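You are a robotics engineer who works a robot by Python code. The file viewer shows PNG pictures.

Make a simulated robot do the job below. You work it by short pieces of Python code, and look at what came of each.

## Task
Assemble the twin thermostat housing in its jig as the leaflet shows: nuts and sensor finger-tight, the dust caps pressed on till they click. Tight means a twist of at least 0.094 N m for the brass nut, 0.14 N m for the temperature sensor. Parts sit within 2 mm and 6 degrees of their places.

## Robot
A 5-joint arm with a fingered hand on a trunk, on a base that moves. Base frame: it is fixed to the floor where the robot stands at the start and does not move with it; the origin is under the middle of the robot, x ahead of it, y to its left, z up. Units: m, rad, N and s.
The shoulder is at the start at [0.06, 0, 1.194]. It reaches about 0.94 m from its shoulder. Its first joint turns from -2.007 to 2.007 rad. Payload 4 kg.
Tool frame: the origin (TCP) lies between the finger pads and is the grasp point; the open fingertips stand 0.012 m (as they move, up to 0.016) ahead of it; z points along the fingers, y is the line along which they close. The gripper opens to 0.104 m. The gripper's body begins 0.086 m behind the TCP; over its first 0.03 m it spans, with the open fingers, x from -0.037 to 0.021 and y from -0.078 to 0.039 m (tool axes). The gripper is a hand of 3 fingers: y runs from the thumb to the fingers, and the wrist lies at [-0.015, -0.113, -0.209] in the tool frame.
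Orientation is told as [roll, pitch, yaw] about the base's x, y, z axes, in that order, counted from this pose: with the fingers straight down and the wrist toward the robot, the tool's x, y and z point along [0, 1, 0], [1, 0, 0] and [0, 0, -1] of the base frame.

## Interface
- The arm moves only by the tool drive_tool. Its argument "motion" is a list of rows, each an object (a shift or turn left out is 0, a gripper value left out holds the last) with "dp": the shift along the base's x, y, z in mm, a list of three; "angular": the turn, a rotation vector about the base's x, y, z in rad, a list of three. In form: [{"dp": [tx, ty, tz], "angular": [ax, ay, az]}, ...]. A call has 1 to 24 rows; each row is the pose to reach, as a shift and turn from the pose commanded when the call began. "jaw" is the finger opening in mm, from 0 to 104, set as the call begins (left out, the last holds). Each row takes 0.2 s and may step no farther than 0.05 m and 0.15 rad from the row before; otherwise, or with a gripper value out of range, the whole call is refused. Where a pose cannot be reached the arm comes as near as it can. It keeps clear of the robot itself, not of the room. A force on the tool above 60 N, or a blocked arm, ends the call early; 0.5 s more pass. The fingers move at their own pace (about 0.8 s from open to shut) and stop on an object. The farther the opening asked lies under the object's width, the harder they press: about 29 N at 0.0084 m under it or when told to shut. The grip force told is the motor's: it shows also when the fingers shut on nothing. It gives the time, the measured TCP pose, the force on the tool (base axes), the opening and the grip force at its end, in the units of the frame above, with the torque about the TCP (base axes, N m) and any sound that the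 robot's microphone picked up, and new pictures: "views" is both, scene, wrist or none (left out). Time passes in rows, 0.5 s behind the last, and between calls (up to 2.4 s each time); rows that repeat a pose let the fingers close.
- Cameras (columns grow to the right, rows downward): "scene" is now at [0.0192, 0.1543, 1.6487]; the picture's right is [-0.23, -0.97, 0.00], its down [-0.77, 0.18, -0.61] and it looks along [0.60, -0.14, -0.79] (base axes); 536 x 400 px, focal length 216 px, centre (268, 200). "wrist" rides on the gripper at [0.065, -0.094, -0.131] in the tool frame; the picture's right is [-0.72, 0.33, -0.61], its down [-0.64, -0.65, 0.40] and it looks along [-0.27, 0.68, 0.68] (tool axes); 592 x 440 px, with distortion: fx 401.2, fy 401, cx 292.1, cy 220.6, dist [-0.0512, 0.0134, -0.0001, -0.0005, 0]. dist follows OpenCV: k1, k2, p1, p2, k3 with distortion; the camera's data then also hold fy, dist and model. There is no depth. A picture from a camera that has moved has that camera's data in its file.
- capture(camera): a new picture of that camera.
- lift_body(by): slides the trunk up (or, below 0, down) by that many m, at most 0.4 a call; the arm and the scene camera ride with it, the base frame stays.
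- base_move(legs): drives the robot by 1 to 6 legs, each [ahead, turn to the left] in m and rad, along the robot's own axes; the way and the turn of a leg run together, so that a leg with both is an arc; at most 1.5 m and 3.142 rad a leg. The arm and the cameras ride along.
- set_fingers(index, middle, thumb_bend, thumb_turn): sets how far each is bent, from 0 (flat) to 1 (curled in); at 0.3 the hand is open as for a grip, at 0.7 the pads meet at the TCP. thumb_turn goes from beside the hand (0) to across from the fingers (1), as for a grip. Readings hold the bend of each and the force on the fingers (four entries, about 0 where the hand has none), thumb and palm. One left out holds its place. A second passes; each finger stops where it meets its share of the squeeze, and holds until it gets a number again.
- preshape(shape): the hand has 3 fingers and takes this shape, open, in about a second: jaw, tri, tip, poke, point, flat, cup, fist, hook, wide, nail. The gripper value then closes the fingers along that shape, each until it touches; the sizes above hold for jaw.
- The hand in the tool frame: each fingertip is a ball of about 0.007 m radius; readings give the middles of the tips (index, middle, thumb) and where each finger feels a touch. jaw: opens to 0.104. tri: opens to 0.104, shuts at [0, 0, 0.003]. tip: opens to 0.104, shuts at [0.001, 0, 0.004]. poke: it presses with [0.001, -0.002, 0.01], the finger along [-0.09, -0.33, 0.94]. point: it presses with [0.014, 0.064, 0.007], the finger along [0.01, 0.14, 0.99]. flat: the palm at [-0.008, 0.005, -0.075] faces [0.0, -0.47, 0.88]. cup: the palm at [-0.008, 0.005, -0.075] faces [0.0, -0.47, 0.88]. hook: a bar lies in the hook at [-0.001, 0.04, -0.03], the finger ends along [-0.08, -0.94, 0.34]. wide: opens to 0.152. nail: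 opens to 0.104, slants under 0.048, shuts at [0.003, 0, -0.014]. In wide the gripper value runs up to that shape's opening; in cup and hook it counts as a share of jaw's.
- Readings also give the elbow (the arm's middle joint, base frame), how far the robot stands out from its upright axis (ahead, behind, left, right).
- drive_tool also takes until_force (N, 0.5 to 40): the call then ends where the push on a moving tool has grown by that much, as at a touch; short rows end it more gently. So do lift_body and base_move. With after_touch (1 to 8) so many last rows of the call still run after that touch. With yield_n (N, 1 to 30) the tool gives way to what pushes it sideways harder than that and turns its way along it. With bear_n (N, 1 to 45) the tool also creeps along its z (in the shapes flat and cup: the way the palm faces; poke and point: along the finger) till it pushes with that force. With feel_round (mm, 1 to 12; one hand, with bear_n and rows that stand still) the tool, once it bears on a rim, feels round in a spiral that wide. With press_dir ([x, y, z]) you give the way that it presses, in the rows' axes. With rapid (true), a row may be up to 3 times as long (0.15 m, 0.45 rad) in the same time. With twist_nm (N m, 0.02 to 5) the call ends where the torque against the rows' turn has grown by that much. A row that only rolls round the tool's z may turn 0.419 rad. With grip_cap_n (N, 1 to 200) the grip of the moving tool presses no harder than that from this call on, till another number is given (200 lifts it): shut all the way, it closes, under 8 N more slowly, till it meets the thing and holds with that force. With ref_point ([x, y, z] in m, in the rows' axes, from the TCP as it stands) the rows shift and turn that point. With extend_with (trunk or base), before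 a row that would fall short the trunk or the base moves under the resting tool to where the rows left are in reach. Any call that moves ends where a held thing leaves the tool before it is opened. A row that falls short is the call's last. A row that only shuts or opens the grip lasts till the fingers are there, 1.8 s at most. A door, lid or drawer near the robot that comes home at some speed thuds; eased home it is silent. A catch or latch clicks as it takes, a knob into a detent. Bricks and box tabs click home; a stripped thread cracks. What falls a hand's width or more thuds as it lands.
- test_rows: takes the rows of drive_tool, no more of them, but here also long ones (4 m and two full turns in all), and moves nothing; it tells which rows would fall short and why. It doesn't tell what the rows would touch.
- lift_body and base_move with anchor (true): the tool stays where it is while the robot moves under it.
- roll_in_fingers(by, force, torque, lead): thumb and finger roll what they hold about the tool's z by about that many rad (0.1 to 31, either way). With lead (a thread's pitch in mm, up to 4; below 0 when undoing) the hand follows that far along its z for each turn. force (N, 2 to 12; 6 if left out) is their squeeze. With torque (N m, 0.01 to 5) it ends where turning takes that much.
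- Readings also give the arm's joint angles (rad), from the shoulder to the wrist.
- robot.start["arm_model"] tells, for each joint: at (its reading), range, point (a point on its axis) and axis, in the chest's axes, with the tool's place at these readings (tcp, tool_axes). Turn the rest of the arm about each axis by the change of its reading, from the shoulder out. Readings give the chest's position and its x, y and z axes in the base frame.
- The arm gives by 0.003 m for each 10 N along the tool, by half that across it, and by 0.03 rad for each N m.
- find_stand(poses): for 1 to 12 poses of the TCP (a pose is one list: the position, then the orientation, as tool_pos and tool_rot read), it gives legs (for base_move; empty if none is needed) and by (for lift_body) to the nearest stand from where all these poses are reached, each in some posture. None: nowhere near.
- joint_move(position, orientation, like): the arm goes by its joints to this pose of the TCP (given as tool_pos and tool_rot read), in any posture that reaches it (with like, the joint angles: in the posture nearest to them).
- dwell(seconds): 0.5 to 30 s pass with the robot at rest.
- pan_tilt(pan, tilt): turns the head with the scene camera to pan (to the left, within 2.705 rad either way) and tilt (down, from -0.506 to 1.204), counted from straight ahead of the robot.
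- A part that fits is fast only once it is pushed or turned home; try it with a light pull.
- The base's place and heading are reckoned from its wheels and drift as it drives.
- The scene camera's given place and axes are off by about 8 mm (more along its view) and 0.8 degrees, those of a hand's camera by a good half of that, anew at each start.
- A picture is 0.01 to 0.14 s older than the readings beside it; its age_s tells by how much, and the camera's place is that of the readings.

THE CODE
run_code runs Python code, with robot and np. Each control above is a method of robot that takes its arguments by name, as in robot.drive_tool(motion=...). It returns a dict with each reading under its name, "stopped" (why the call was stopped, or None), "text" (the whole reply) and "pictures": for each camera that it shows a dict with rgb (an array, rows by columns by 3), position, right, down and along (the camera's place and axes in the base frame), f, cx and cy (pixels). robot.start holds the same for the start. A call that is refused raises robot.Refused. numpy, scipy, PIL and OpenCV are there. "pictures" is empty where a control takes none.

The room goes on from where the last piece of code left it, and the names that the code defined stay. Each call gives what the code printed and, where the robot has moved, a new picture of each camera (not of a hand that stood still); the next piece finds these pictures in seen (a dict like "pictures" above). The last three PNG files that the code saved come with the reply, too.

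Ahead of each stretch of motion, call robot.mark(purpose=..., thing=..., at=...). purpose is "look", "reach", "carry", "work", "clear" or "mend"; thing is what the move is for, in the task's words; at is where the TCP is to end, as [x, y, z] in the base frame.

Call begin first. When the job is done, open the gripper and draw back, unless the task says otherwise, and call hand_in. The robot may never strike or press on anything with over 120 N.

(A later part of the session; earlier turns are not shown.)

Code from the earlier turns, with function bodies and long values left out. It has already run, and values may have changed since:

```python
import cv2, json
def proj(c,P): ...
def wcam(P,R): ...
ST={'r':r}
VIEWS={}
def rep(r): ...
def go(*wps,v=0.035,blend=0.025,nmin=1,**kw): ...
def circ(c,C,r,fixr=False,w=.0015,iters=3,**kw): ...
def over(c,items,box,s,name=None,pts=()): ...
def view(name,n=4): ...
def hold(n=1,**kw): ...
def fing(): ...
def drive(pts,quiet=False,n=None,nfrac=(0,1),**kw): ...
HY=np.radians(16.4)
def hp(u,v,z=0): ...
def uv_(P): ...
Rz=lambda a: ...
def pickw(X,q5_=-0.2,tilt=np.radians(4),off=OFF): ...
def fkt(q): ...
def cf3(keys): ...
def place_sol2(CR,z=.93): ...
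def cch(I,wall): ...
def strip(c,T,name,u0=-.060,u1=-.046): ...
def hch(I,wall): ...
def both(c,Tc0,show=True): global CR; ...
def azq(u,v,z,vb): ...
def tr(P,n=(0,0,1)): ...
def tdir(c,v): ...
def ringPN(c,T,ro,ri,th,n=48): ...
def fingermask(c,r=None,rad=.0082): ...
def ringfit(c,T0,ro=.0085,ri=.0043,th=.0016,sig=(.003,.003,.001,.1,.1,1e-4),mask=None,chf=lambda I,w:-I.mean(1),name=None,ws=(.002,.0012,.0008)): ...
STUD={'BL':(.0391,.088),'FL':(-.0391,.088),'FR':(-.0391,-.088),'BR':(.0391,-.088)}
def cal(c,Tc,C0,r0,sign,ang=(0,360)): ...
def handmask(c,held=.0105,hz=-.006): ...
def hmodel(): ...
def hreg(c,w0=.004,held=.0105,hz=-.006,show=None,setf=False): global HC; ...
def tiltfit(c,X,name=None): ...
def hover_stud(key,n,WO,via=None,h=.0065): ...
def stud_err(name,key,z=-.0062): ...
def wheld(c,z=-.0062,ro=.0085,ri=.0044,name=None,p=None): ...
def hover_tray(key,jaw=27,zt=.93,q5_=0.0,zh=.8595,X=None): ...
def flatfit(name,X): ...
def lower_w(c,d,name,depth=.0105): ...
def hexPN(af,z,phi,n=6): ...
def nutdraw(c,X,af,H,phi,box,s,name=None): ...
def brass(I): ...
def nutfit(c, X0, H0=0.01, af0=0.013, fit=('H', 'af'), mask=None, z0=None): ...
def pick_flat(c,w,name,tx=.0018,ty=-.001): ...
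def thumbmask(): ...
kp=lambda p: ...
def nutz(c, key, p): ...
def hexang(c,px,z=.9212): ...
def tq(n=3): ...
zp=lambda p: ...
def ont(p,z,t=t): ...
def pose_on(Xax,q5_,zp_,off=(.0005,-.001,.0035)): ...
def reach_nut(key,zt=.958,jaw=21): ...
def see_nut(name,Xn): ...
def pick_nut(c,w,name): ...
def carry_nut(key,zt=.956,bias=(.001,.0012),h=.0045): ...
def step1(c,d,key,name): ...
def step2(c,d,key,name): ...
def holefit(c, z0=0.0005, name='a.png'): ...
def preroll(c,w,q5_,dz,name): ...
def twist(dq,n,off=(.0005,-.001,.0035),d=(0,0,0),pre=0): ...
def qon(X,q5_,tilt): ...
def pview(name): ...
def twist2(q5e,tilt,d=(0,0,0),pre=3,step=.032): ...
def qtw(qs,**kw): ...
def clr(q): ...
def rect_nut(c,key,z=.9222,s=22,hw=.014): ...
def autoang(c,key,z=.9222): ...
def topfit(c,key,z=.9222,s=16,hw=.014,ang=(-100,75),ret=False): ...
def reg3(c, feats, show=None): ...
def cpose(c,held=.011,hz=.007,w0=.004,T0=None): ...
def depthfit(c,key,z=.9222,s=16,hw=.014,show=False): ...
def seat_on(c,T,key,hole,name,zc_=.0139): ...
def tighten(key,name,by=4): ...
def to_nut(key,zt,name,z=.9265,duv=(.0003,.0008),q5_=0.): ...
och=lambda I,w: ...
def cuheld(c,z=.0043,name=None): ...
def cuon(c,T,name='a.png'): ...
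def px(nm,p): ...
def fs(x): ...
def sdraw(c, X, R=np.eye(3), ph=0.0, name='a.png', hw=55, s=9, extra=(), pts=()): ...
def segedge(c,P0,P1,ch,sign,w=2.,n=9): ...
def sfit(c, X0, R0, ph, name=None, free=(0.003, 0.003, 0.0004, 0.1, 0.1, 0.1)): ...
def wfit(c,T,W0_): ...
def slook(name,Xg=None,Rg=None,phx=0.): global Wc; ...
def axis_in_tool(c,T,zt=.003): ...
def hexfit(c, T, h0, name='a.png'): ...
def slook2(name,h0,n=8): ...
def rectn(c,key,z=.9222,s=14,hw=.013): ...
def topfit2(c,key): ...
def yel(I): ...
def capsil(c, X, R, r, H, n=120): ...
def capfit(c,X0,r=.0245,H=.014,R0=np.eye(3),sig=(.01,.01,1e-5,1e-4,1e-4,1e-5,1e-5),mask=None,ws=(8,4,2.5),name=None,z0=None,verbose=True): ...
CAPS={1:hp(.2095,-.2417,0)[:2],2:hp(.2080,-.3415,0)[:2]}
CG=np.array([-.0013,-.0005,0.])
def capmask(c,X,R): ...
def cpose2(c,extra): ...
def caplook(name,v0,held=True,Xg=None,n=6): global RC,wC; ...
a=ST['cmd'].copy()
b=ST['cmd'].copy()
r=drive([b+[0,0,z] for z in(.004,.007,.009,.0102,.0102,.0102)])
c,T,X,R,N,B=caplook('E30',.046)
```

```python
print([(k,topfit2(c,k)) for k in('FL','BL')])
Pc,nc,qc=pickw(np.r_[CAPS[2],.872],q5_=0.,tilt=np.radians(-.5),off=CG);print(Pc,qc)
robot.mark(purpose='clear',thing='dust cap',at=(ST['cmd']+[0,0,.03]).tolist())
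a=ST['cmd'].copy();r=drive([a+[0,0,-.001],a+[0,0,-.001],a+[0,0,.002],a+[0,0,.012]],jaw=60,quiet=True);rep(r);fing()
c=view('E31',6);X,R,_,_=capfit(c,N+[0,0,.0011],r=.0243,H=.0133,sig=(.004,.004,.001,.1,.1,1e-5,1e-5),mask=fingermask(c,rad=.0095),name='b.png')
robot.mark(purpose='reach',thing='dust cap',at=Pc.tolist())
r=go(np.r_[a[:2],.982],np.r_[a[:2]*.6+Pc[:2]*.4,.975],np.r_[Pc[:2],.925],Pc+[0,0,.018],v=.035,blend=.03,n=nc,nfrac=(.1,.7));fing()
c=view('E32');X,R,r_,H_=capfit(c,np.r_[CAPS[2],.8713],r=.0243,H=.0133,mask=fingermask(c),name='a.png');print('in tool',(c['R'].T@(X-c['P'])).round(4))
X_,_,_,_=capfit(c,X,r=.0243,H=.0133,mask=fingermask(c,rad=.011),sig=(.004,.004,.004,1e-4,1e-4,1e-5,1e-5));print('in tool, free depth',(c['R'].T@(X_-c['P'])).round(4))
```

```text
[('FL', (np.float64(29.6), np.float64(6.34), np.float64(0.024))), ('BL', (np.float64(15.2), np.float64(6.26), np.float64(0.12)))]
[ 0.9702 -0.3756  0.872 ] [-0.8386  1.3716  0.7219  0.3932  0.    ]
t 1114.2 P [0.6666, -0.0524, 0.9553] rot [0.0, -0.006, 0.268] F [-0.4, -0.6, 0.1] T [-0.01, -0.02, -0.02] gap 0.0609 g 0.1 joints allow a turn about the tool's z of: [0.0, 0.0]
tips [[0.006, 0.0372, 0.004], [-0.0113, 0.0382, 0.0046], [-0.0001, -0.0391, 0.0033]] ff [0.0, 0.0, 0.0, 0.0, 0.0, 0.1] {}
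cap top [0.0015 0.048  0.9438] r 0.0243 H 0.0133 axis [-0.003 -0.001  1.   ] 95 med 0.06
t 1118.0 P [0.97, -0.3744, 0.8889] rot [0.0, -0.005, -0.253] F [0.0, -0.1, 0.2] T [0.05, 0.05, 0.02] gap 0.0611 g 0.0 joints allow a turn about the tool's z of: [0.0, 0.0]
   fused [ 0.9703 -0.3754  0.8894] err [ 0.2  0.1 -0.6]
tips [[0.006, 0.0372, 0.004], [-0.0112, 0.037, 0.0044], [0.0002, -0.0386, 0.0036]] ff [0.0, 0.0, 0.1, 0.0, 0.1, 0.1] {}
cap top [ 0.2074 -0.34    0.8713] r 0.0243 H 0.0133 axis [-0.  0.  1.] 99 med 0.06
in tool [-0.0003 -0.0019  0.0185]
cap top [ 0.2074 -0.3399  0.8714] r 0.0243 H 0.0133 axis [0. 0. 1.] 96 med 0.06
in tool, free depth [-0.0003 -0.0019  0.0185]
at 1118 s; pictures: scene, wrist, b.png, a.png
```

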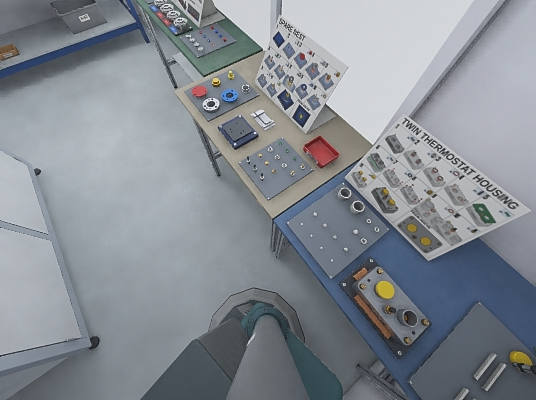

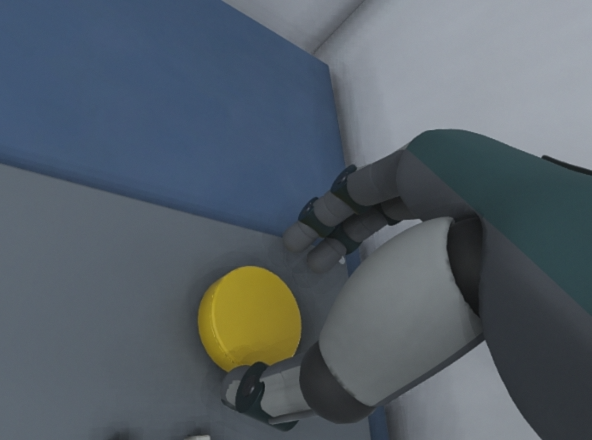

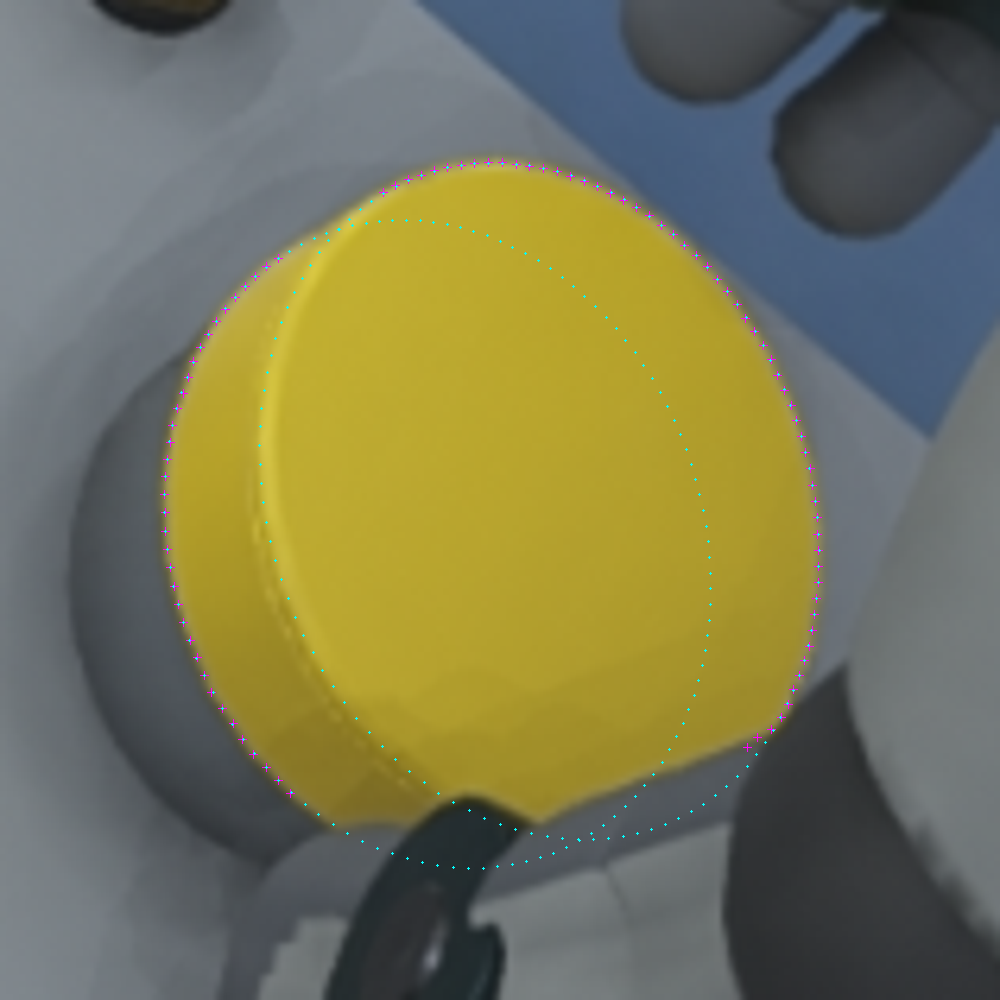

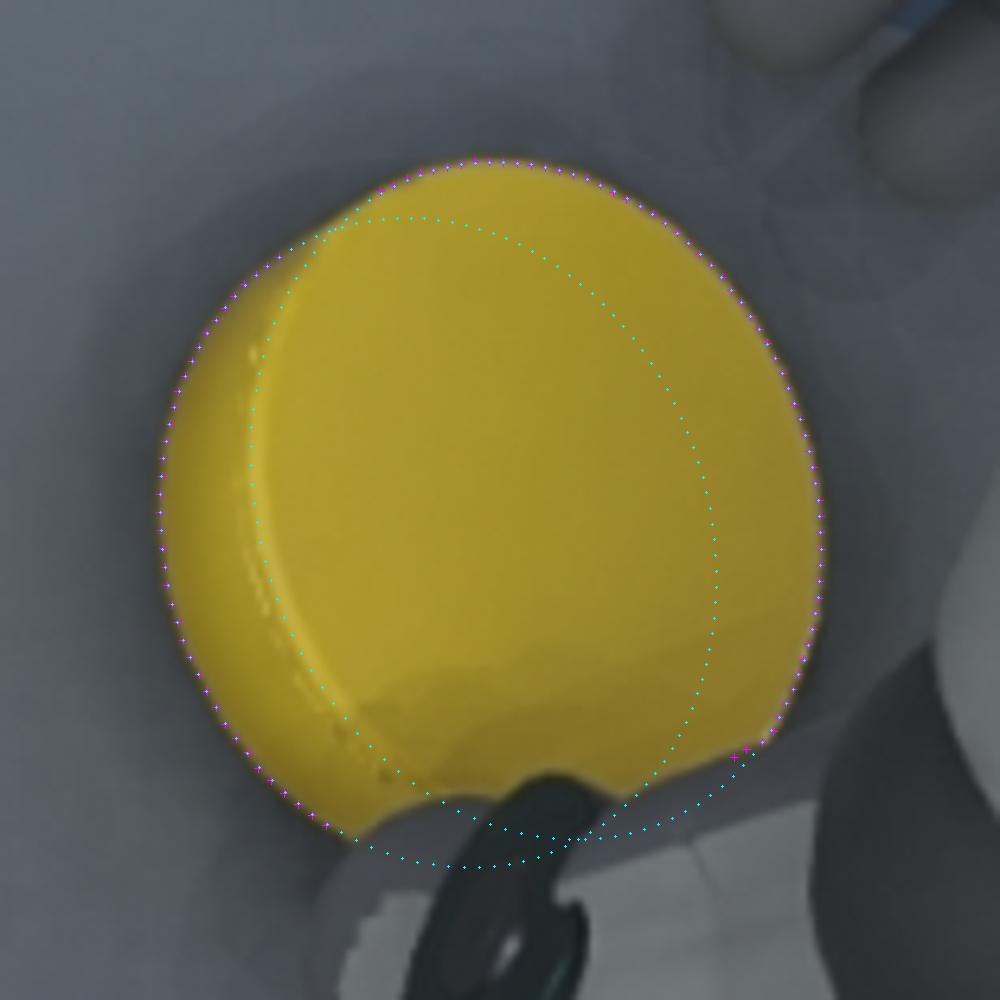

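```python
w=c['R'].T@(X-c['P']);d=c['R']@(w-[-.0014,-.0008,.0001]);print(d);a=ST['cmd'].copy()
r=drive([a+d*[1,1,s] for s in(.35,.7,.9,1)]);fing()
c=view('E33');X,R,r_,H_=capfit(c,X,r=.0243,H=.0133,mask=fingermask(c,rad=.0095),name='b.png');w=c['R'].T@(X-c['P']);print('in tool',w.round(4))
if abs(w[0]+.0013)<.0016 and abs(w[1]+.0008)<.002 and w[2]<.0016:
    r=hold(4,jaw=0,grip_cap_n=12,quiet=True);rep(r);fing()
    robot.mark(purpose='carry',thing='dust cap',at=hp(0,-.046,.044).tolist())
    a=ST['cmd'].copy();r=drive([a+[0,0,z] for z in(.004,.012,.024)]);fing()
    c=view('E34',6);X,R,r_,H_=capfit(c,c['P']+c['R']@w,r=.0243,H=.0133,sig=(.004,.004,.001,.1,.1,1e-5,1e-5),mask=fingermask(c,rad=.0095),name='a.png');print('in tool',(c['R'].T@(X-c['P'])).round(4))
```

```text
[-0.0007  0.0013 -0.0184]
t 1118.9 P [0.97, -0.3741, 0.8698] rot [0.001, -0.005, -0.252] F [-0.1, -0.2, -0.2] T [0.04, -0.02, -0.01] gap 0.0611 g 0.1 touch: [-, [-0.0066, 0.0374, 0.0117], -] joints allow a turn about the tool's z of: [0.0, 0.0]
   fused [ 0.97   -0.3742  0.8699] err [ 0.5  0.  -1.6]
tips [[0.006, 0.0372, 0.004], [-0.0112, 0.037, 0.0044], [0.0002, -0.0386, 0.0036]] ff [0.0, 0.4, 0.0, 0.0, 0.1, 0.0] {'touch': [None, [-0.0066, 0.0374, 0.0117], None]}
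cap top [ 0.2063 -0.339   0.8713] r 0.0243 H 0.0133 axis [ 0. -0.  1.] 81 med 0.25
in tool [-0.0012 -0.0025 -0.0011]
t 1120.3 P [0.97, -0.3741, 0.8696] rot [0.001, -0.005, -0.252] F [-0.2, -0.4, 0.4] T [0.0, 0.01, 0.01] gap 0.0421 g 11.8 mean force: [-0.06, 0.2, 0.13] touch: [[0.0049, 0.0224, 0.0042], [-0.0096, 0.0229, 0.0029], [0.0003, -0.0246, 0.0034]] joints allow a turn about the tool's z of: [0.0, 0.0]
tips [[0.0059, 0.027, 0.0035], [-0.0106, 0.027, 0.0029], [-0.0003, -0.0301, 0.0035]] ff [6.8, 3.7, 0.1, 0.1, 10.8, 0.0] {'touch': [[0.0049, 0.0224, 0.0042], [-0.0096, 0.0229, 0.0029], [0.0003, -0.0246, 0.0034]]}
t 1121.3 P [0.9682, -0.375, 0.8938] rot [-0.002, -0.008, -0.254] F [-0.1, -0.3, -0.3] T [0.04, -0.01, 0.01] gap 0.0424 g 12.3 touch: [[0.0042, 0.0231, 0.0038], [-0.009, 0.0218, 0.0043], [0.0003, -0.025, 0.0036]] joints allow a turn about the tool's z of: [0.0, 0.0]
   fused [ 0.9691 -0.3756  0.8943] err [-0.4 -1.4 -1.3]
tips [[0.0059, 0.027, 0.0035], [-0.011, 0.0269, 0.0042], [-0.0003, -0.0301, 0.0035]] ff [6.8, 4.1, 0.0, 0.0, 11.1, 0.1] {'touch': [[0.0042, 0.0231, 0.0038], [-0.009, 0.0218, 0.0043], [0.0003, -0.025, 0.0036]]}
cap top [ 0.206  -0.3417  0.8955] r 0.0243 H 0.0133 axis [-0.009  0.001  1.   ] 59 med 0.07
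in tool [-0.0017 -0.001  -0.0011]
at 1121 s; pictures: scene, wrist, b.png, a.png
```

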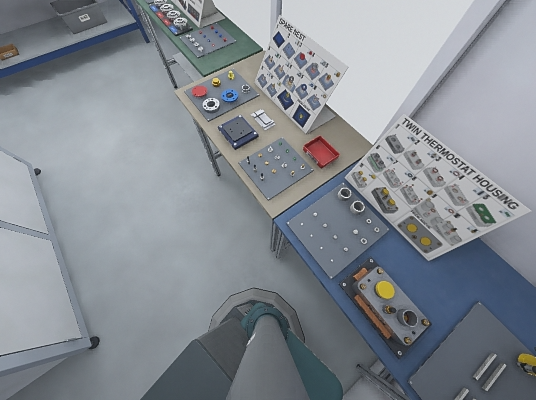

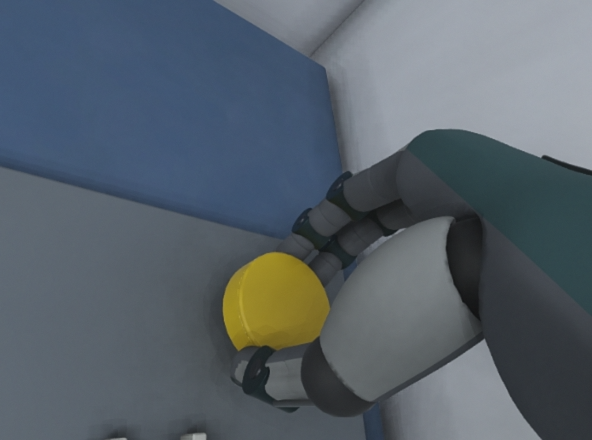

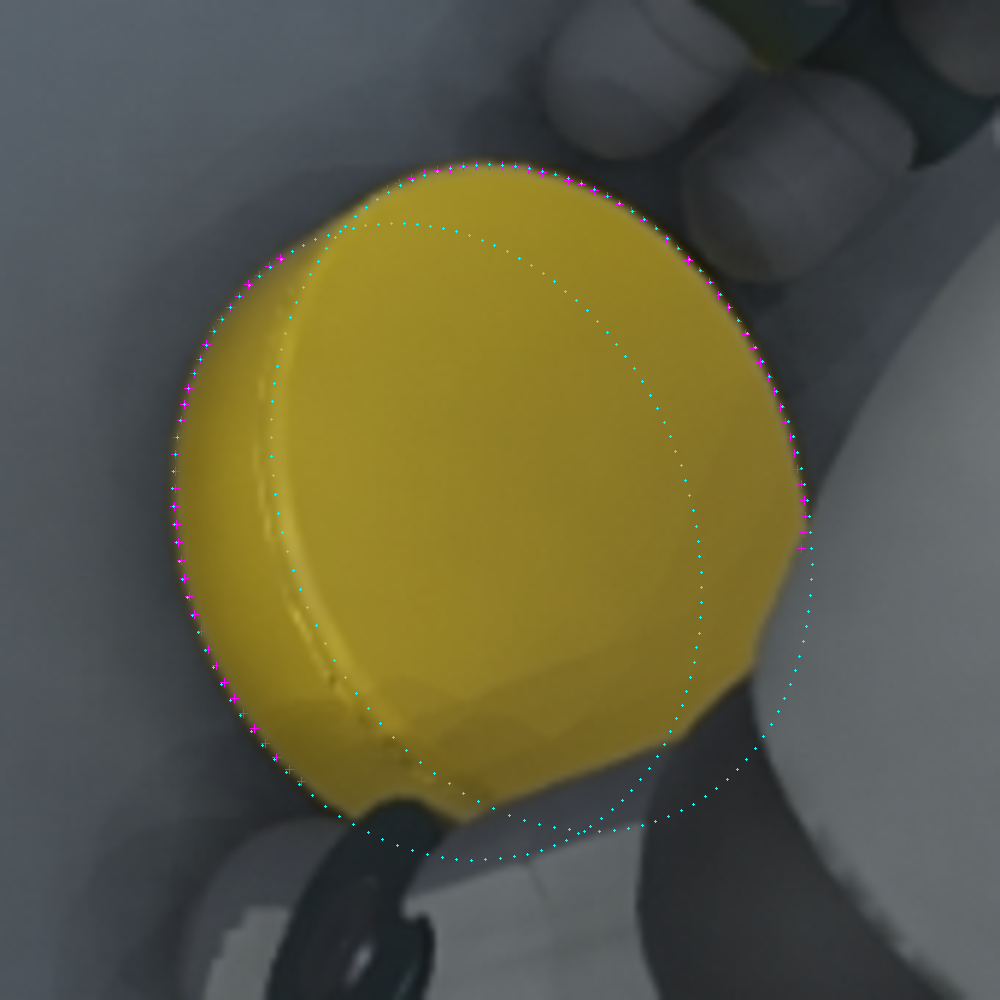

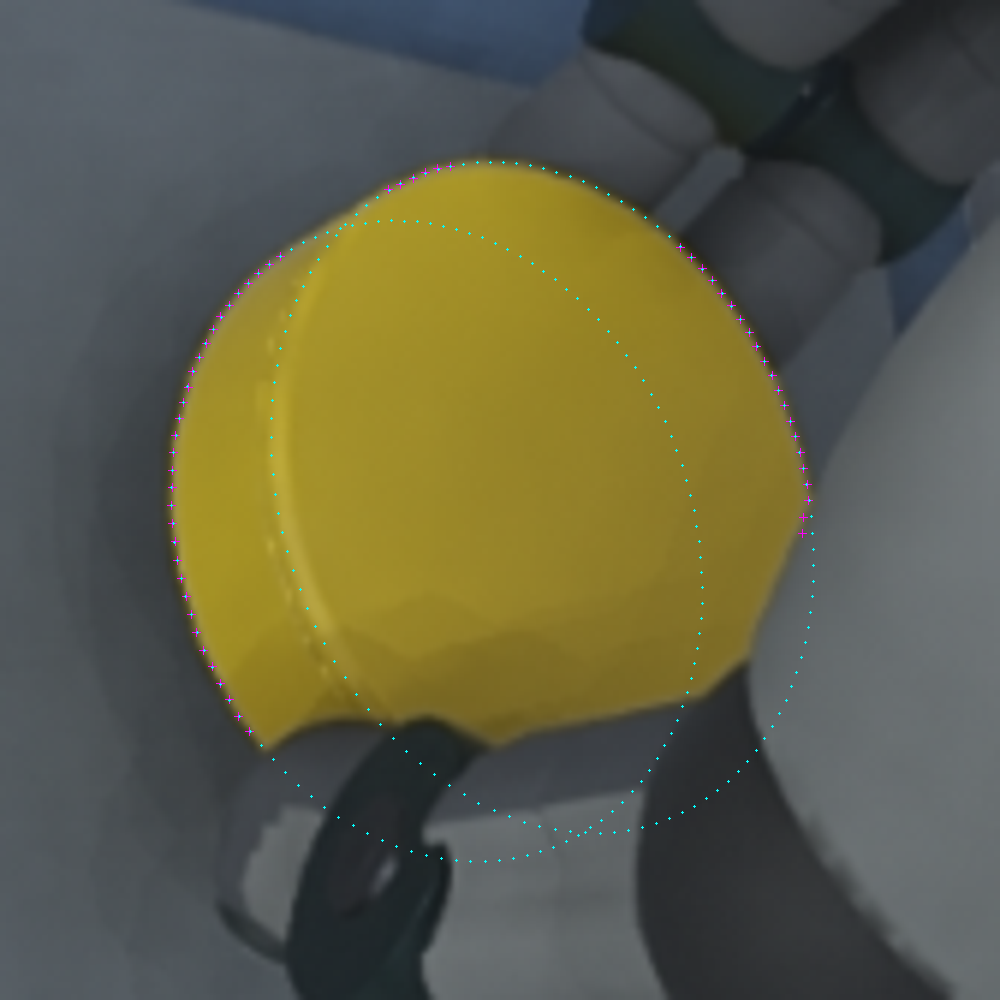

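```python
wC=c['R'].T@(X-c['P']);RC=c['R'].T@R
botT=wC+RC@[0,0,-.0135]
Pp,np_,qp=pickw(hp(.0008,-.046+.0024,.0422+.0045),q5_=0.,tilt=np.radians(-.5),off=botT);print(Pp,qp)
a=ST['cmd'].copy()
r=go(np.r_[a[:2]*.7+Pp[:2]*.3,.965],np.r_[Pp[:2],.978],Pp,v=.03,blend=.025,n=np_,nfrac=(.2,.75));fing()
c,T,X,R,N,B=caplook('E35',-.046)
Cn,rn,m,E=circ(c,N-[0,0,.0316],.022,w=.002,fixr=True,ang=(50,205),sign=1);print('neck base fit',((Cn-N)*1000).round(2),m,len(E))
```

```text
[ 0.6917 -0.1422  0.9591] [-1.169   0.4889  2.2373 -0.2392  0.    ]
t 1125.0 P [0.6911, -0.1423, 0.9566] rot [0.003, -0.005, 0.077] F [0.9, -0.5, -1.0] T [0.0, -0.01, -0.03] gap 0.042 g 12.1 touch: [[0.0039, 0.0231, 0.0038], [-0.0097, 0.0221, 0.0044], [0.0, -0.0257, 0.0033]] joints allow a turn about the tool's z of: [0.0, 0.0]
   fused [ 0.6918 -0.1425  0.9577] err [ 0.1 -0.3 -1.4]
tips [[0.0059, 0.027, 0.0035], [-0.011, 0.0269, 0.0042], [-0.0003, -0.0301, 0.0035]] ff [6.9, 4.5, 0.0, 0.0, 11.2, 0.0] {'touch': [[0.0039, 0.0231, 0.0038], [-0.0097, 0.0221, 0.0044], [0.0, -0.0257, 0.0033]]}
cap top [ 0.0001 -0.0443  0.9592] r 0.0243 H 0.0133 axis [-0.002 -0.013  1.   ] 60 med 0.06
fitc [ 1.97 -2.51 -3.47] [ 1.   -3.47 -0.27] 55 med px 0.072
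cap in tool [-0.0019 -0.001  -0.0014] cap bottom - neck top [-0.13  4.94  8.11] cover [ 0.0012 -0.0029  0.9061] [-0.061 -0.017  0.998]
neck base fit [  1.86   3.74 -31.6 ] 0.11259398128537698 71
at 1125 s; pictures: scene, wrist, b.png, a.png
```

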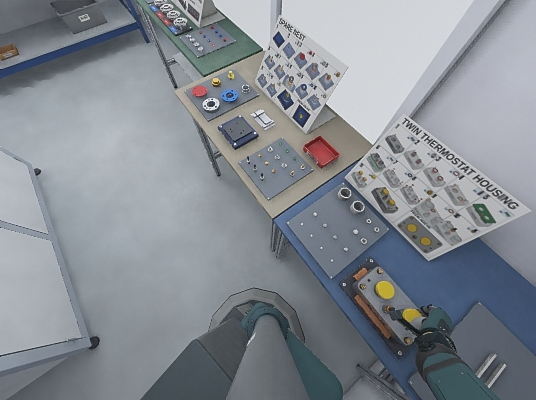

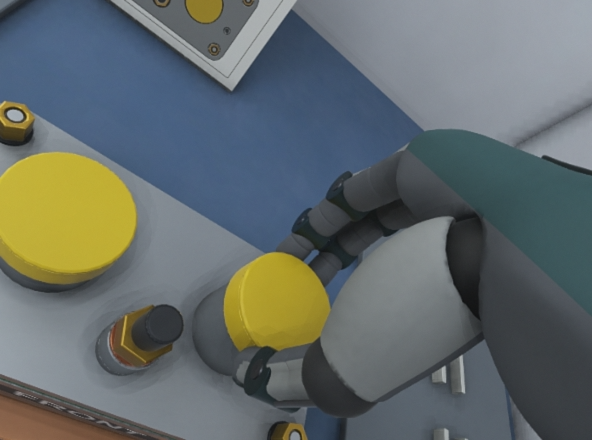

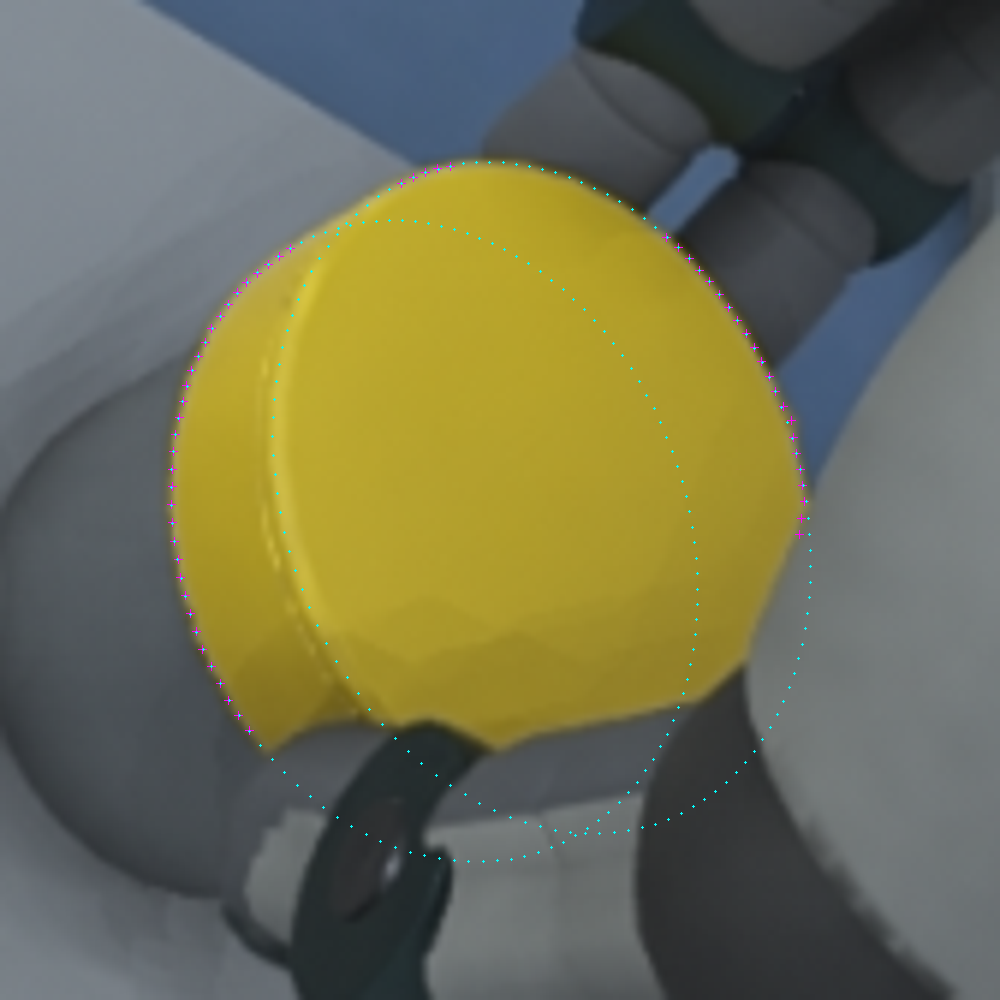

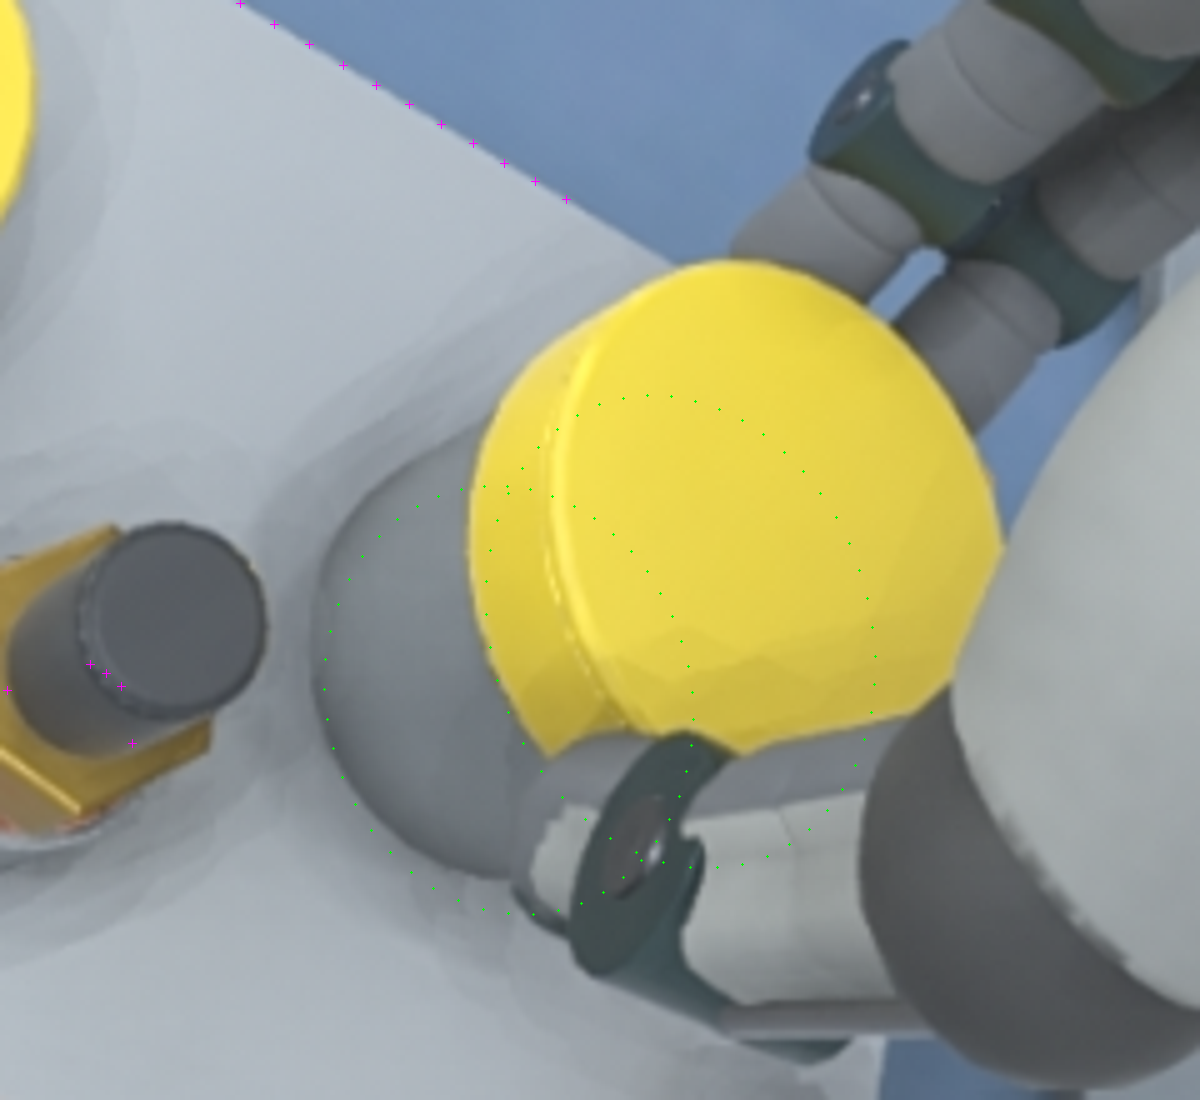

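```python
def neckR(c):
    XL,RL,_,_=capfit(c,hp(.001,.0478,.0436),r=.0243,H=.0133,sig=(.004,.004,.003,1e-4,1e-4,1e-5,1e-5))
    N1=XL+Rz(HY-np.radians(.28))@[0,-.092,-.0015]
    Cn,rn,m,E=circ(c,N1-[0,0,.0316],.022,w=.002,fixr=True,ang=(55,205),sign=1);print('from left cap',uv_(N1),'foot fit - that',((Cn-N1)*1000).round(2),round(m,3),len(E))
    return N1,np.r_[Cn[:2],N1[2]]
def caplookR(name):
    global wC,RC
    c=view(name,6)
    X,R,_,_=capfit(c,c['P']+c['R']@wC,r=.0243,H=.0133,R0=c['R']@RC,sig=(.004,.004,.001,.1,.1,1e-5,1e-5),mask=fingermask(c,rad=.0085))
    wC=c['R'].T@(X-c['P']);RC=c['R'].T@R;N1,N2=neckR(c);B=X+R@[0,0,-.0135]
    print('cap bottom - neck top',((B-N1)*1000).round(2),((B-N2)*1000).round(2))
    g=dict(c);g['rgb']=255*np.clip(c['rgb']/200,0,1)**.8;over(g,[(N2,.022),(N2-[0,0,.0316],.022)],(130,200,370,420),5,'a.png');return c,X,R,(N1+N2)/2,B
N1,N2=neckR(c);print(((B-N1)*1000).round(2),((B-N2)*1000).round(2))
# the same foot fit against the seated left cap, for its bias
c31=VIEWS['E31'];XL,_,_,_=capfit(c31,hp(.001,.0478,.0436),r=.0243,H=.0133,sig=(.004,.004,.003,1e-4,1e-4,1e-5,1e-5),mask=fingermask(c31,rad=.0095))
Cn,rn,m,E=circ(c31,XL-[0,0,.0331],.022,w=.002,fixr=True,ang=(75,205),sign=1);print('left foot - left cap',((Cn-XL)*1000).round(2),m)
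```

```text
cap top [0.0004 0.0477 0.9438] r 0.0243 H 0.0133 axis [ 0. -0.  1.] 98 med 0.09
from left cap [-0.     -0.0443  0.9423] foot fit - that [  0.09   0.04 -31.6 ] 0.053 72
[0.17 0.19 3.46] [0.08 0.15 3.46]
cap top [0.0015 0.048  0.9439] r 0.0243 H 0.0133 axis [-0. -0.  1.] 95 med 0.06
left foot - left cap [ -0.06  -0.02 -33.1 ] 0.04219508663380091
at 1125 s; pictures: none, as the robot has not moved
```

```python
a=ST['cmd']+[-.0001,-.0001,0]
robot.mark(purpose='work',thing='dust cap',at=(a+[0,0,-.017]).tolist())
r=drive([a+[0,0,-z] for z in np.arange(.002,.0201,.002)],until_force=4.);fing()
c,X,R,N,B=caplookR('E36')
if (B-N)[2]<-.010:
    a=ST['cmd'].copy()
    r=drive([a,a]+[a+[0,0,-z] for z in np.arange(.001,.0101,.001)],until_force=20.,grip_cap_n=26);fing()
    c,X,R,N,B=caplookR('E37')
```

```text
t 1127.5 P [0.6916, -0.1433, 0.9419] rot [0.005, -0.005, 0.077] F [-0.1, -0.9, 2.0] T [0.0, 0.01, -0.01] gap 0.042 g 12.0 touch: [[0.004, 0.0232, 0.0043], [-0.0103, 0.0218, 0.0044], [-0.0013, -0.0247, 0.0033]] joints allow a turn about the tool's z of: [0.0, 0.0] stopped in row 10: the force on the tool changed by as much as was asked; the commanded pose now lies on the row's line, as far along as the tool got
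   fused [ 0.6917 -0.1421  0.9423] err [0. 0. 0.]
tips [[0.0059, 0.027, 0.0035], [-0.0118, 0.0272, 0.0037], [-0.0009, -0.03, 0.003]] ff [7.4, 4.8, 0.0, 0.1, 11.8, 0.0] {'touch': [[0.004, 0.0232, 0.0043], [-0.0103, 0.0218, 0.0044], [-0.0013, -0.0247, 0.0033]]}
cap top [ 0.0006 -0.044   0.9443] r 0.0243 H 0.0133 axis [ 0.001 -0.004  1.   ] 60 med 0.08
cap top [0.0012 0.0477 0.9433] r 0.0243 H 0.0133 axis [ 0. -0.  1.] 104 med 0.09
from left cap [ 0.0008 -0.0443  0.9418] foot fit - that [ -0.1    0.03 -31.6 ] 0.048 51
cap bottom - neck top [ -0.27   0.24 -10.98] [ -0.16   0.21 -10.98]
t 1130.2 P [0.692, -0.1414, 0.9395] rot [0.004, -0.009, 0.074] F [-2.0, -2.6, 15.8] T [-0.03, 0.07, -0.02] gap 0.0385 g 25.7 touch: [[0.0044, 0.0219, 0.0025], [-0.0087, 0.0219, 0.0031], [0.0002, -0.0259, 0.003]] joints allow a turn about the tool's z of: [0.0, 0.0] heard: snap
   fused [ 0.6918 -0.1414  0.9399] err [0.1 0.7 7.6]
tips [[0.0062, 0.0253, 0.0029], [-0.0106, 0.0261, 0.0032], [0.0005, -0.0307, 0.003]] ff [15.6, 10.8, 0.0, 0.1, 28.0, 0.0] {'touch': [[0.0044, 0.0219, 0.0025], [-0.0087, 0.0219, 0.0031], [0.0002, -0.0259, 0.003]]}
cap top [ 0.0005 -0.0436  0.9429] r 0.0243 H 0.0133 axis [-0.004  0.001  1.   ] 57 med 0.07
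cap top [0.0008 0.0485 0.9433] r 0.0243 H 0.0133 axis [ 0. -0.  1.] 102 med 0.09
from left cap [ 0.0004 -0.0435  0.9418] foot fit - that [ -0.09   0.05 -31.6 ] 0.047 50
cap bottom - neck top [  0.23  -0.07 -12.39] [  0.31  -0.12 -12.39]
at 1130 s; pictures: scene, wrist, a.png
```

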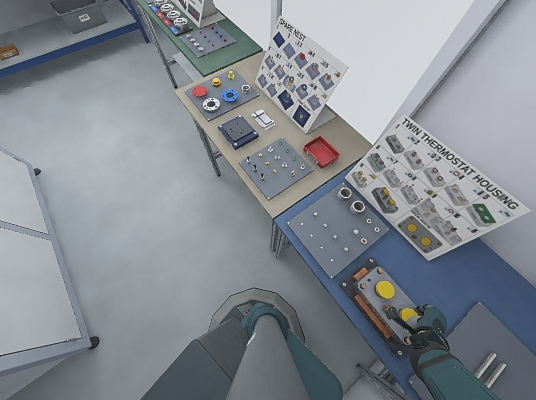

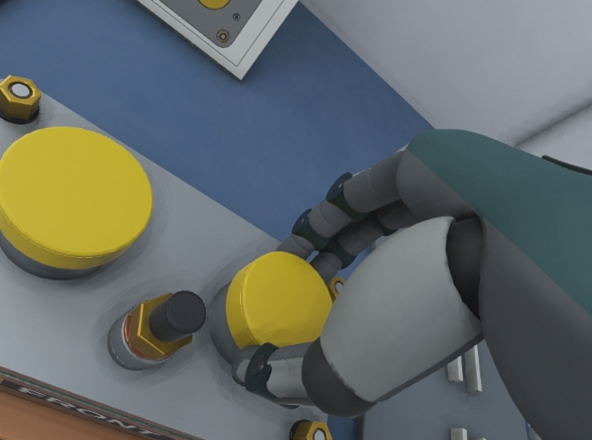

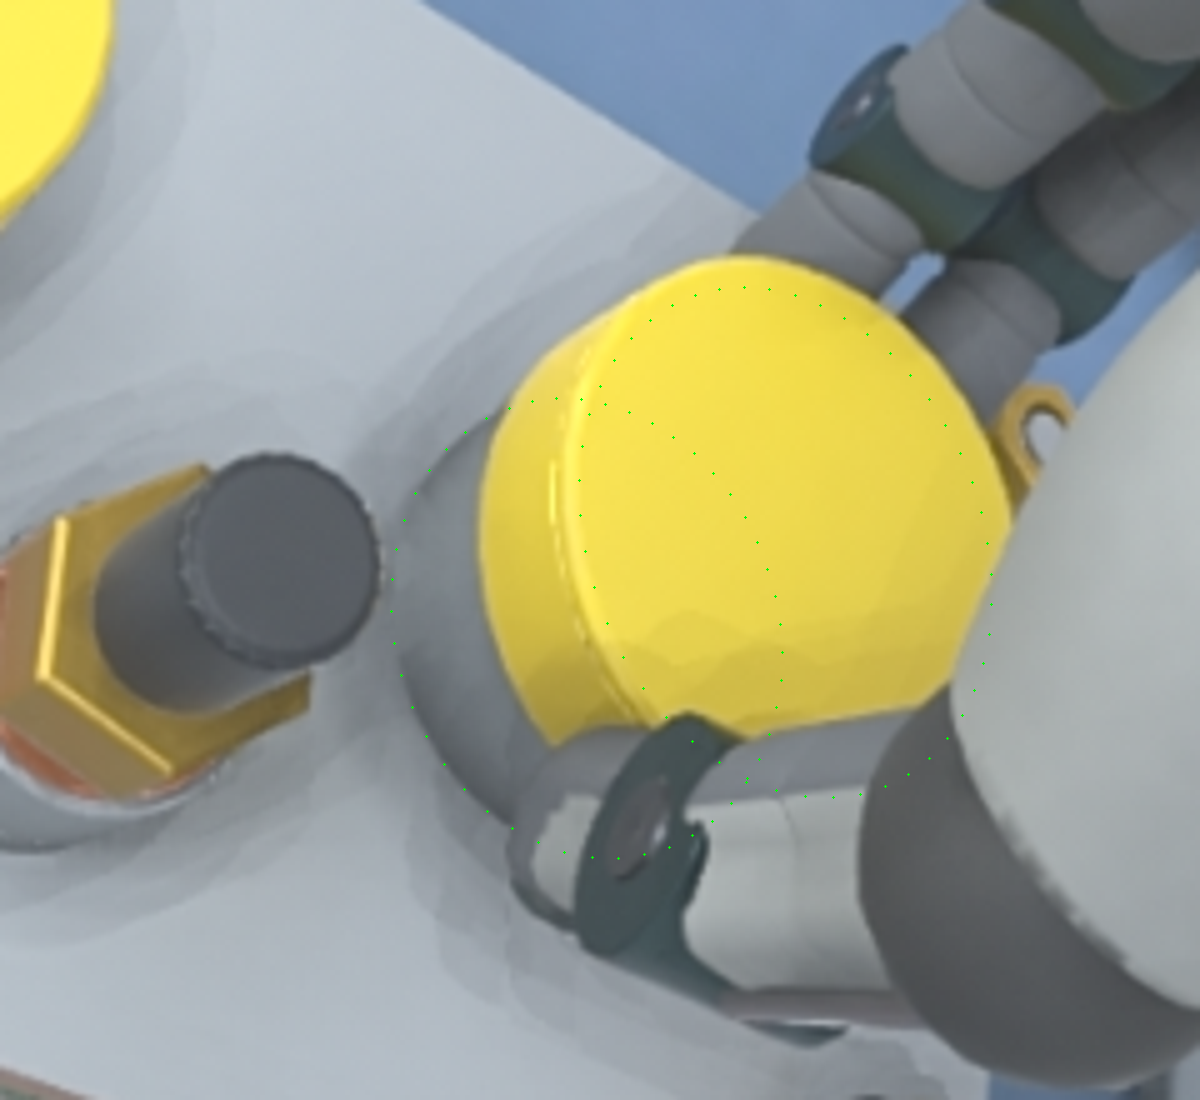

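```python
b=ST['cmd'].copy()
r=drive([b+[0,0,z] for z in(.004,.008,.010,.0115,.0115,.0115)]);fing()
c,X,R,N,B=caplookR('E38')
hm=cv2.dilate(handmask(VIEWS['E32'],.001,.004).astype(np.uint8),np.ones((9,9),np.uint8))
for u_,v_,z_ in[(0,-.1,1.0),(0,-.13,1.0),(-.02,-.13,1.0),(-.02,-.15,1.02),(0,-.16,1.03),(-.04,-.14,1.03),(-.04,-.16,1.05),(.02,-.16,1.05)]:
    P_,n_,q_=pickw(hp(u_,v_,z_-.9),q5_=0.,tilt=0.,off=np.zeros(3));t=wcam(P_,fkt(q_)[1]);o=[]
    for k in STUD:
        p=proj(t,hp(*STUD[k],.022))[0];ins=8<p[0]<584 and 8<p[1]<432;o.append((k,p.round().tolist(),bool(ins and not hm[int(p[1]),int(p[0])])))
    print(u_,v_,z_,q_.round(2),o)
```

```text
t 1131.6 P [0.6905, -0.1422, 0.9408] rot [0.002, -0.005, 0.078] F [1.3, -3.1, -6.2] T [-0.01, -0.06, 0.06] gap 0.0372 g 25.9 mean force: [2.09, -0.86, -6.52] touch: [[0.0046, 0.0225, 0.0034], [-0.009, 0.022, 0.0038], [0.0003, -0.025, 0.0031]] joints allow a turn about the tool's z of: [0.0, 0.0]
   fused [ 0.6909 -0.1419  0.9427] err [-0.8  0.2 -1.1]
tips [[0.006, 0.0259, 0.0041], [-0.0103, 0.0262, 0.004], [-0.0006, -0.029, 0.0035]] ff [16.2, 9.8, 0.0, 0.1, 23.1, 0.0] {'touch': [[0.0046, 0.0225, 0.0034], [-0.009, 0.022, 0.0038], [0.0003, -0.025, 0.0031]]}
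cap top [-0.0003 -0.0437  0.9447] r 0.0243 H 0.0133 axis [ 0.008 -0.005  1.   ] 60 med 0.06
cap top [0.0004 0.0481 0.9441] r 0.0243 H 0.0133 axis [-0. -0.  1.] 103 med 0.09
from left cap [-0.     -0.0439  0.9426] foot fit - that [  0.09   0.03 -31.6 ] 0.05 52
cap bottom - neck top [ -0.38   0.16 -11.37] [ -0.47   0.13 -11.37]
0 -0.1 1.0 [-1.05  0.4   2.2  -0.1   0.  ] [('BL', [-172.0, 116.0], False), ('FL', [-387.0, 287.0], False), ('FR', [163.0, 407.0], True), ('BR', [198.0, 269.0], True)]
0 -0.13 1.0 [-1.    0.42  2.17 -0.09  0.  ] [('BL', [-320.0, 91.0], False), ('FL', [-759.0, 307.0], False), ('FR', [107.0, 400.0], True), ('BR', [147.0, 253.0], True)]
-0.02 -0.13 1.0 [-0.98  0.38  2.23 -0.12  0.  ] [('BL', [-281.0, 62.0], False), ('FL', [-592.0, 238.0], False), ('FR', [119.0, 358.0], True), ('BR', [154.0, 223.0], True)]
-0.02 -0.15 1.02 [-0.94  0.35  2.2  -0.05  0.  ] [('BL', [-380.0, 77.0], False), ('FL', [-814.0, 279.0], False), ('FR', [67.0, 362.0], True), ('BR', [105.0, 227.0], True)]
0 -0.16 1.03 [-0.94  0.37  2.12  0.01  0.  ] [('BL', [-489.0, 117.0], False), ('FL', [-1276.0, 407.0], False), ('FR', [29.0, 405.0], True), ('BR', [74.0, 258.0], True)]
-0.04 -0.14 1.03 [-0.95  0.27  2.27 -0.05  0.  ] [('BL', [-274.0, 75.0], False), ('FL', [-494.0, 230.0], False), ('FR', [93.0, 330.0], True), ('BR', [124.0, 211.0], True)]
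-0.04 -0.16 1.05 [-0.91  0.24  2.24  0.02  0.  ] [('BL', [-364.0, 91.0], False), ('FL', [-653.0, 264.0], False), ('FR', [45.0, 335.0], True), ('BR', [79.0, 216.0], True)]
0.02 -0.16 1.05 [-0.96  0.37  2.05  0.08  0.  ] [('BL', [-494.0, 183.0], False), ('FL', [-1306.0, 526.0], False), ('FR', [8.0, 449.0], False), ('BR', [57.0, 299.0], True)]
at 1132 s; pictures: scene, wrist, a.png
```

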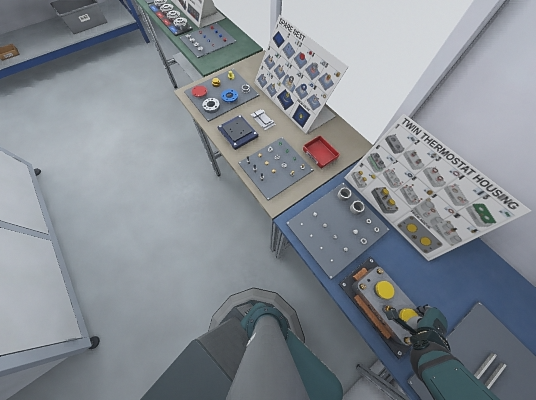

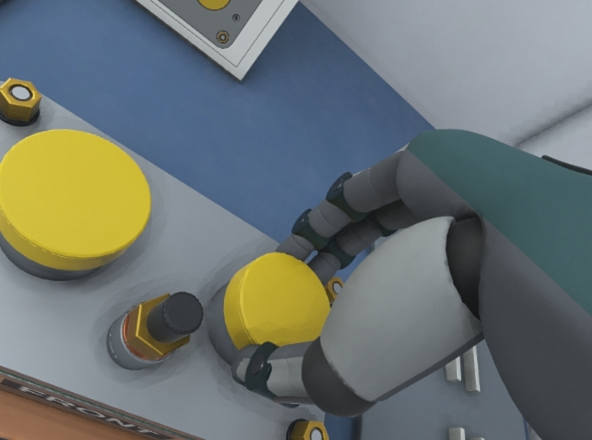

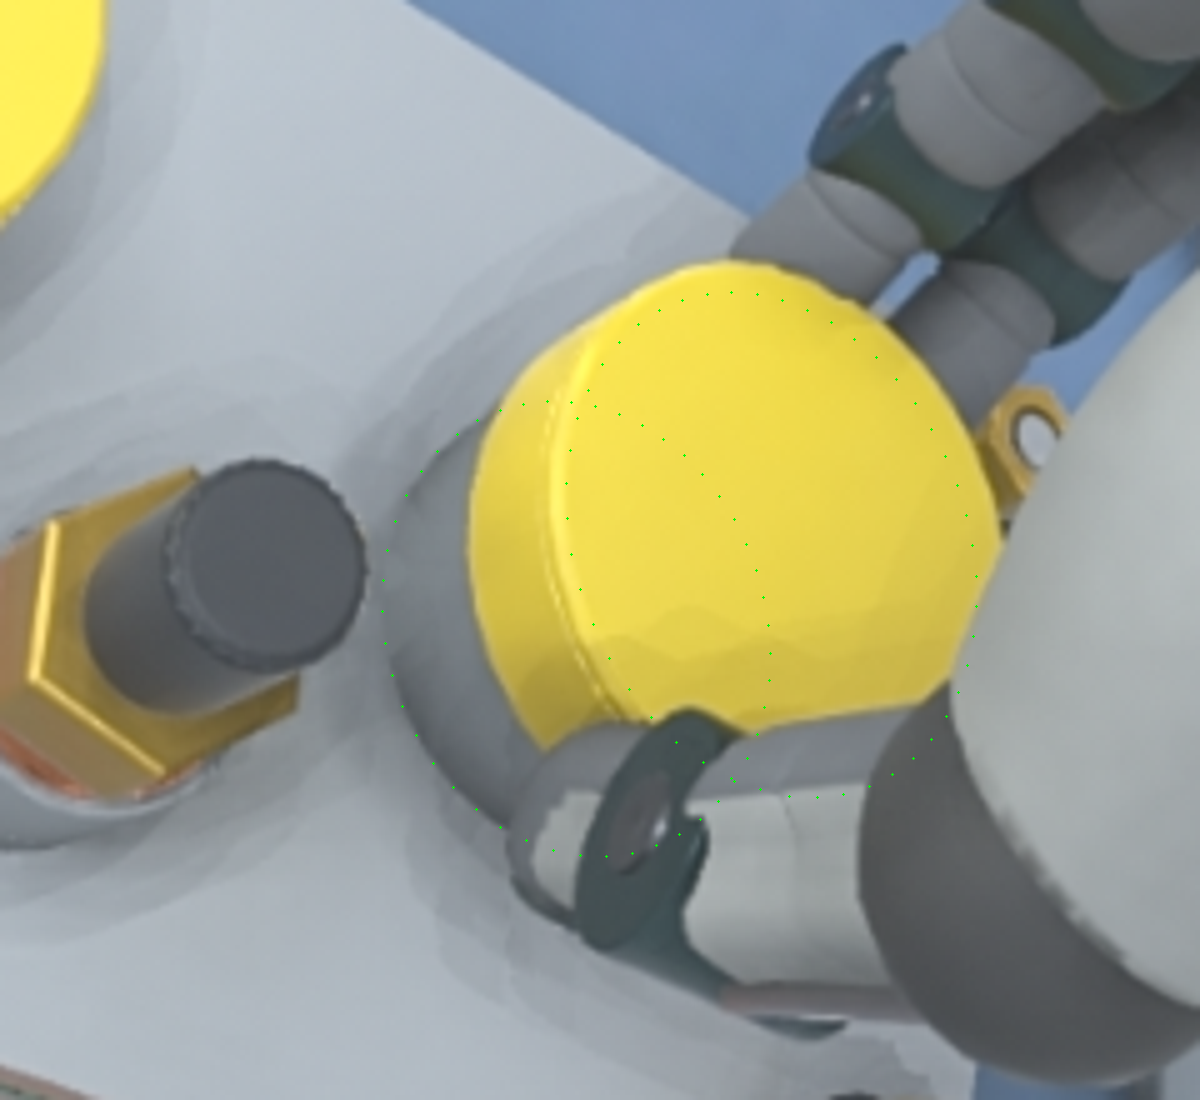

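```python
good=[]
for u_ in(-.04,-.06,-.08,-.10):
  for v_ in(-.06,-.04,-.02,0,.02):
    for z_ in(1.02,1.05,1.08):
        P_,n_,q_=pickw(hp(u_,v_,z_-.9),q5_=0.,tilt=0.,off=np.zeros(3));t=wcam(P_,fkt(q_)[1]);ok=0
        for X_ in [hp(*STUD[k],.022) for k in STUD]+[hp(-.028,0,.04)]:
            p=proj(t,X_)[0];ins=16<p[0]<576 and 16<p[1]<424;ok+=bool(ins and not hm[int(p[1]),int(p[0])])
        if ok==5 and q_[2]<2.5: good.append((u_,v_,z_,q_.round(2).tolist()))
for g_ in good: print(g_)
```

```text
at 1132 s; pictures: none, as the robot has not moved
```

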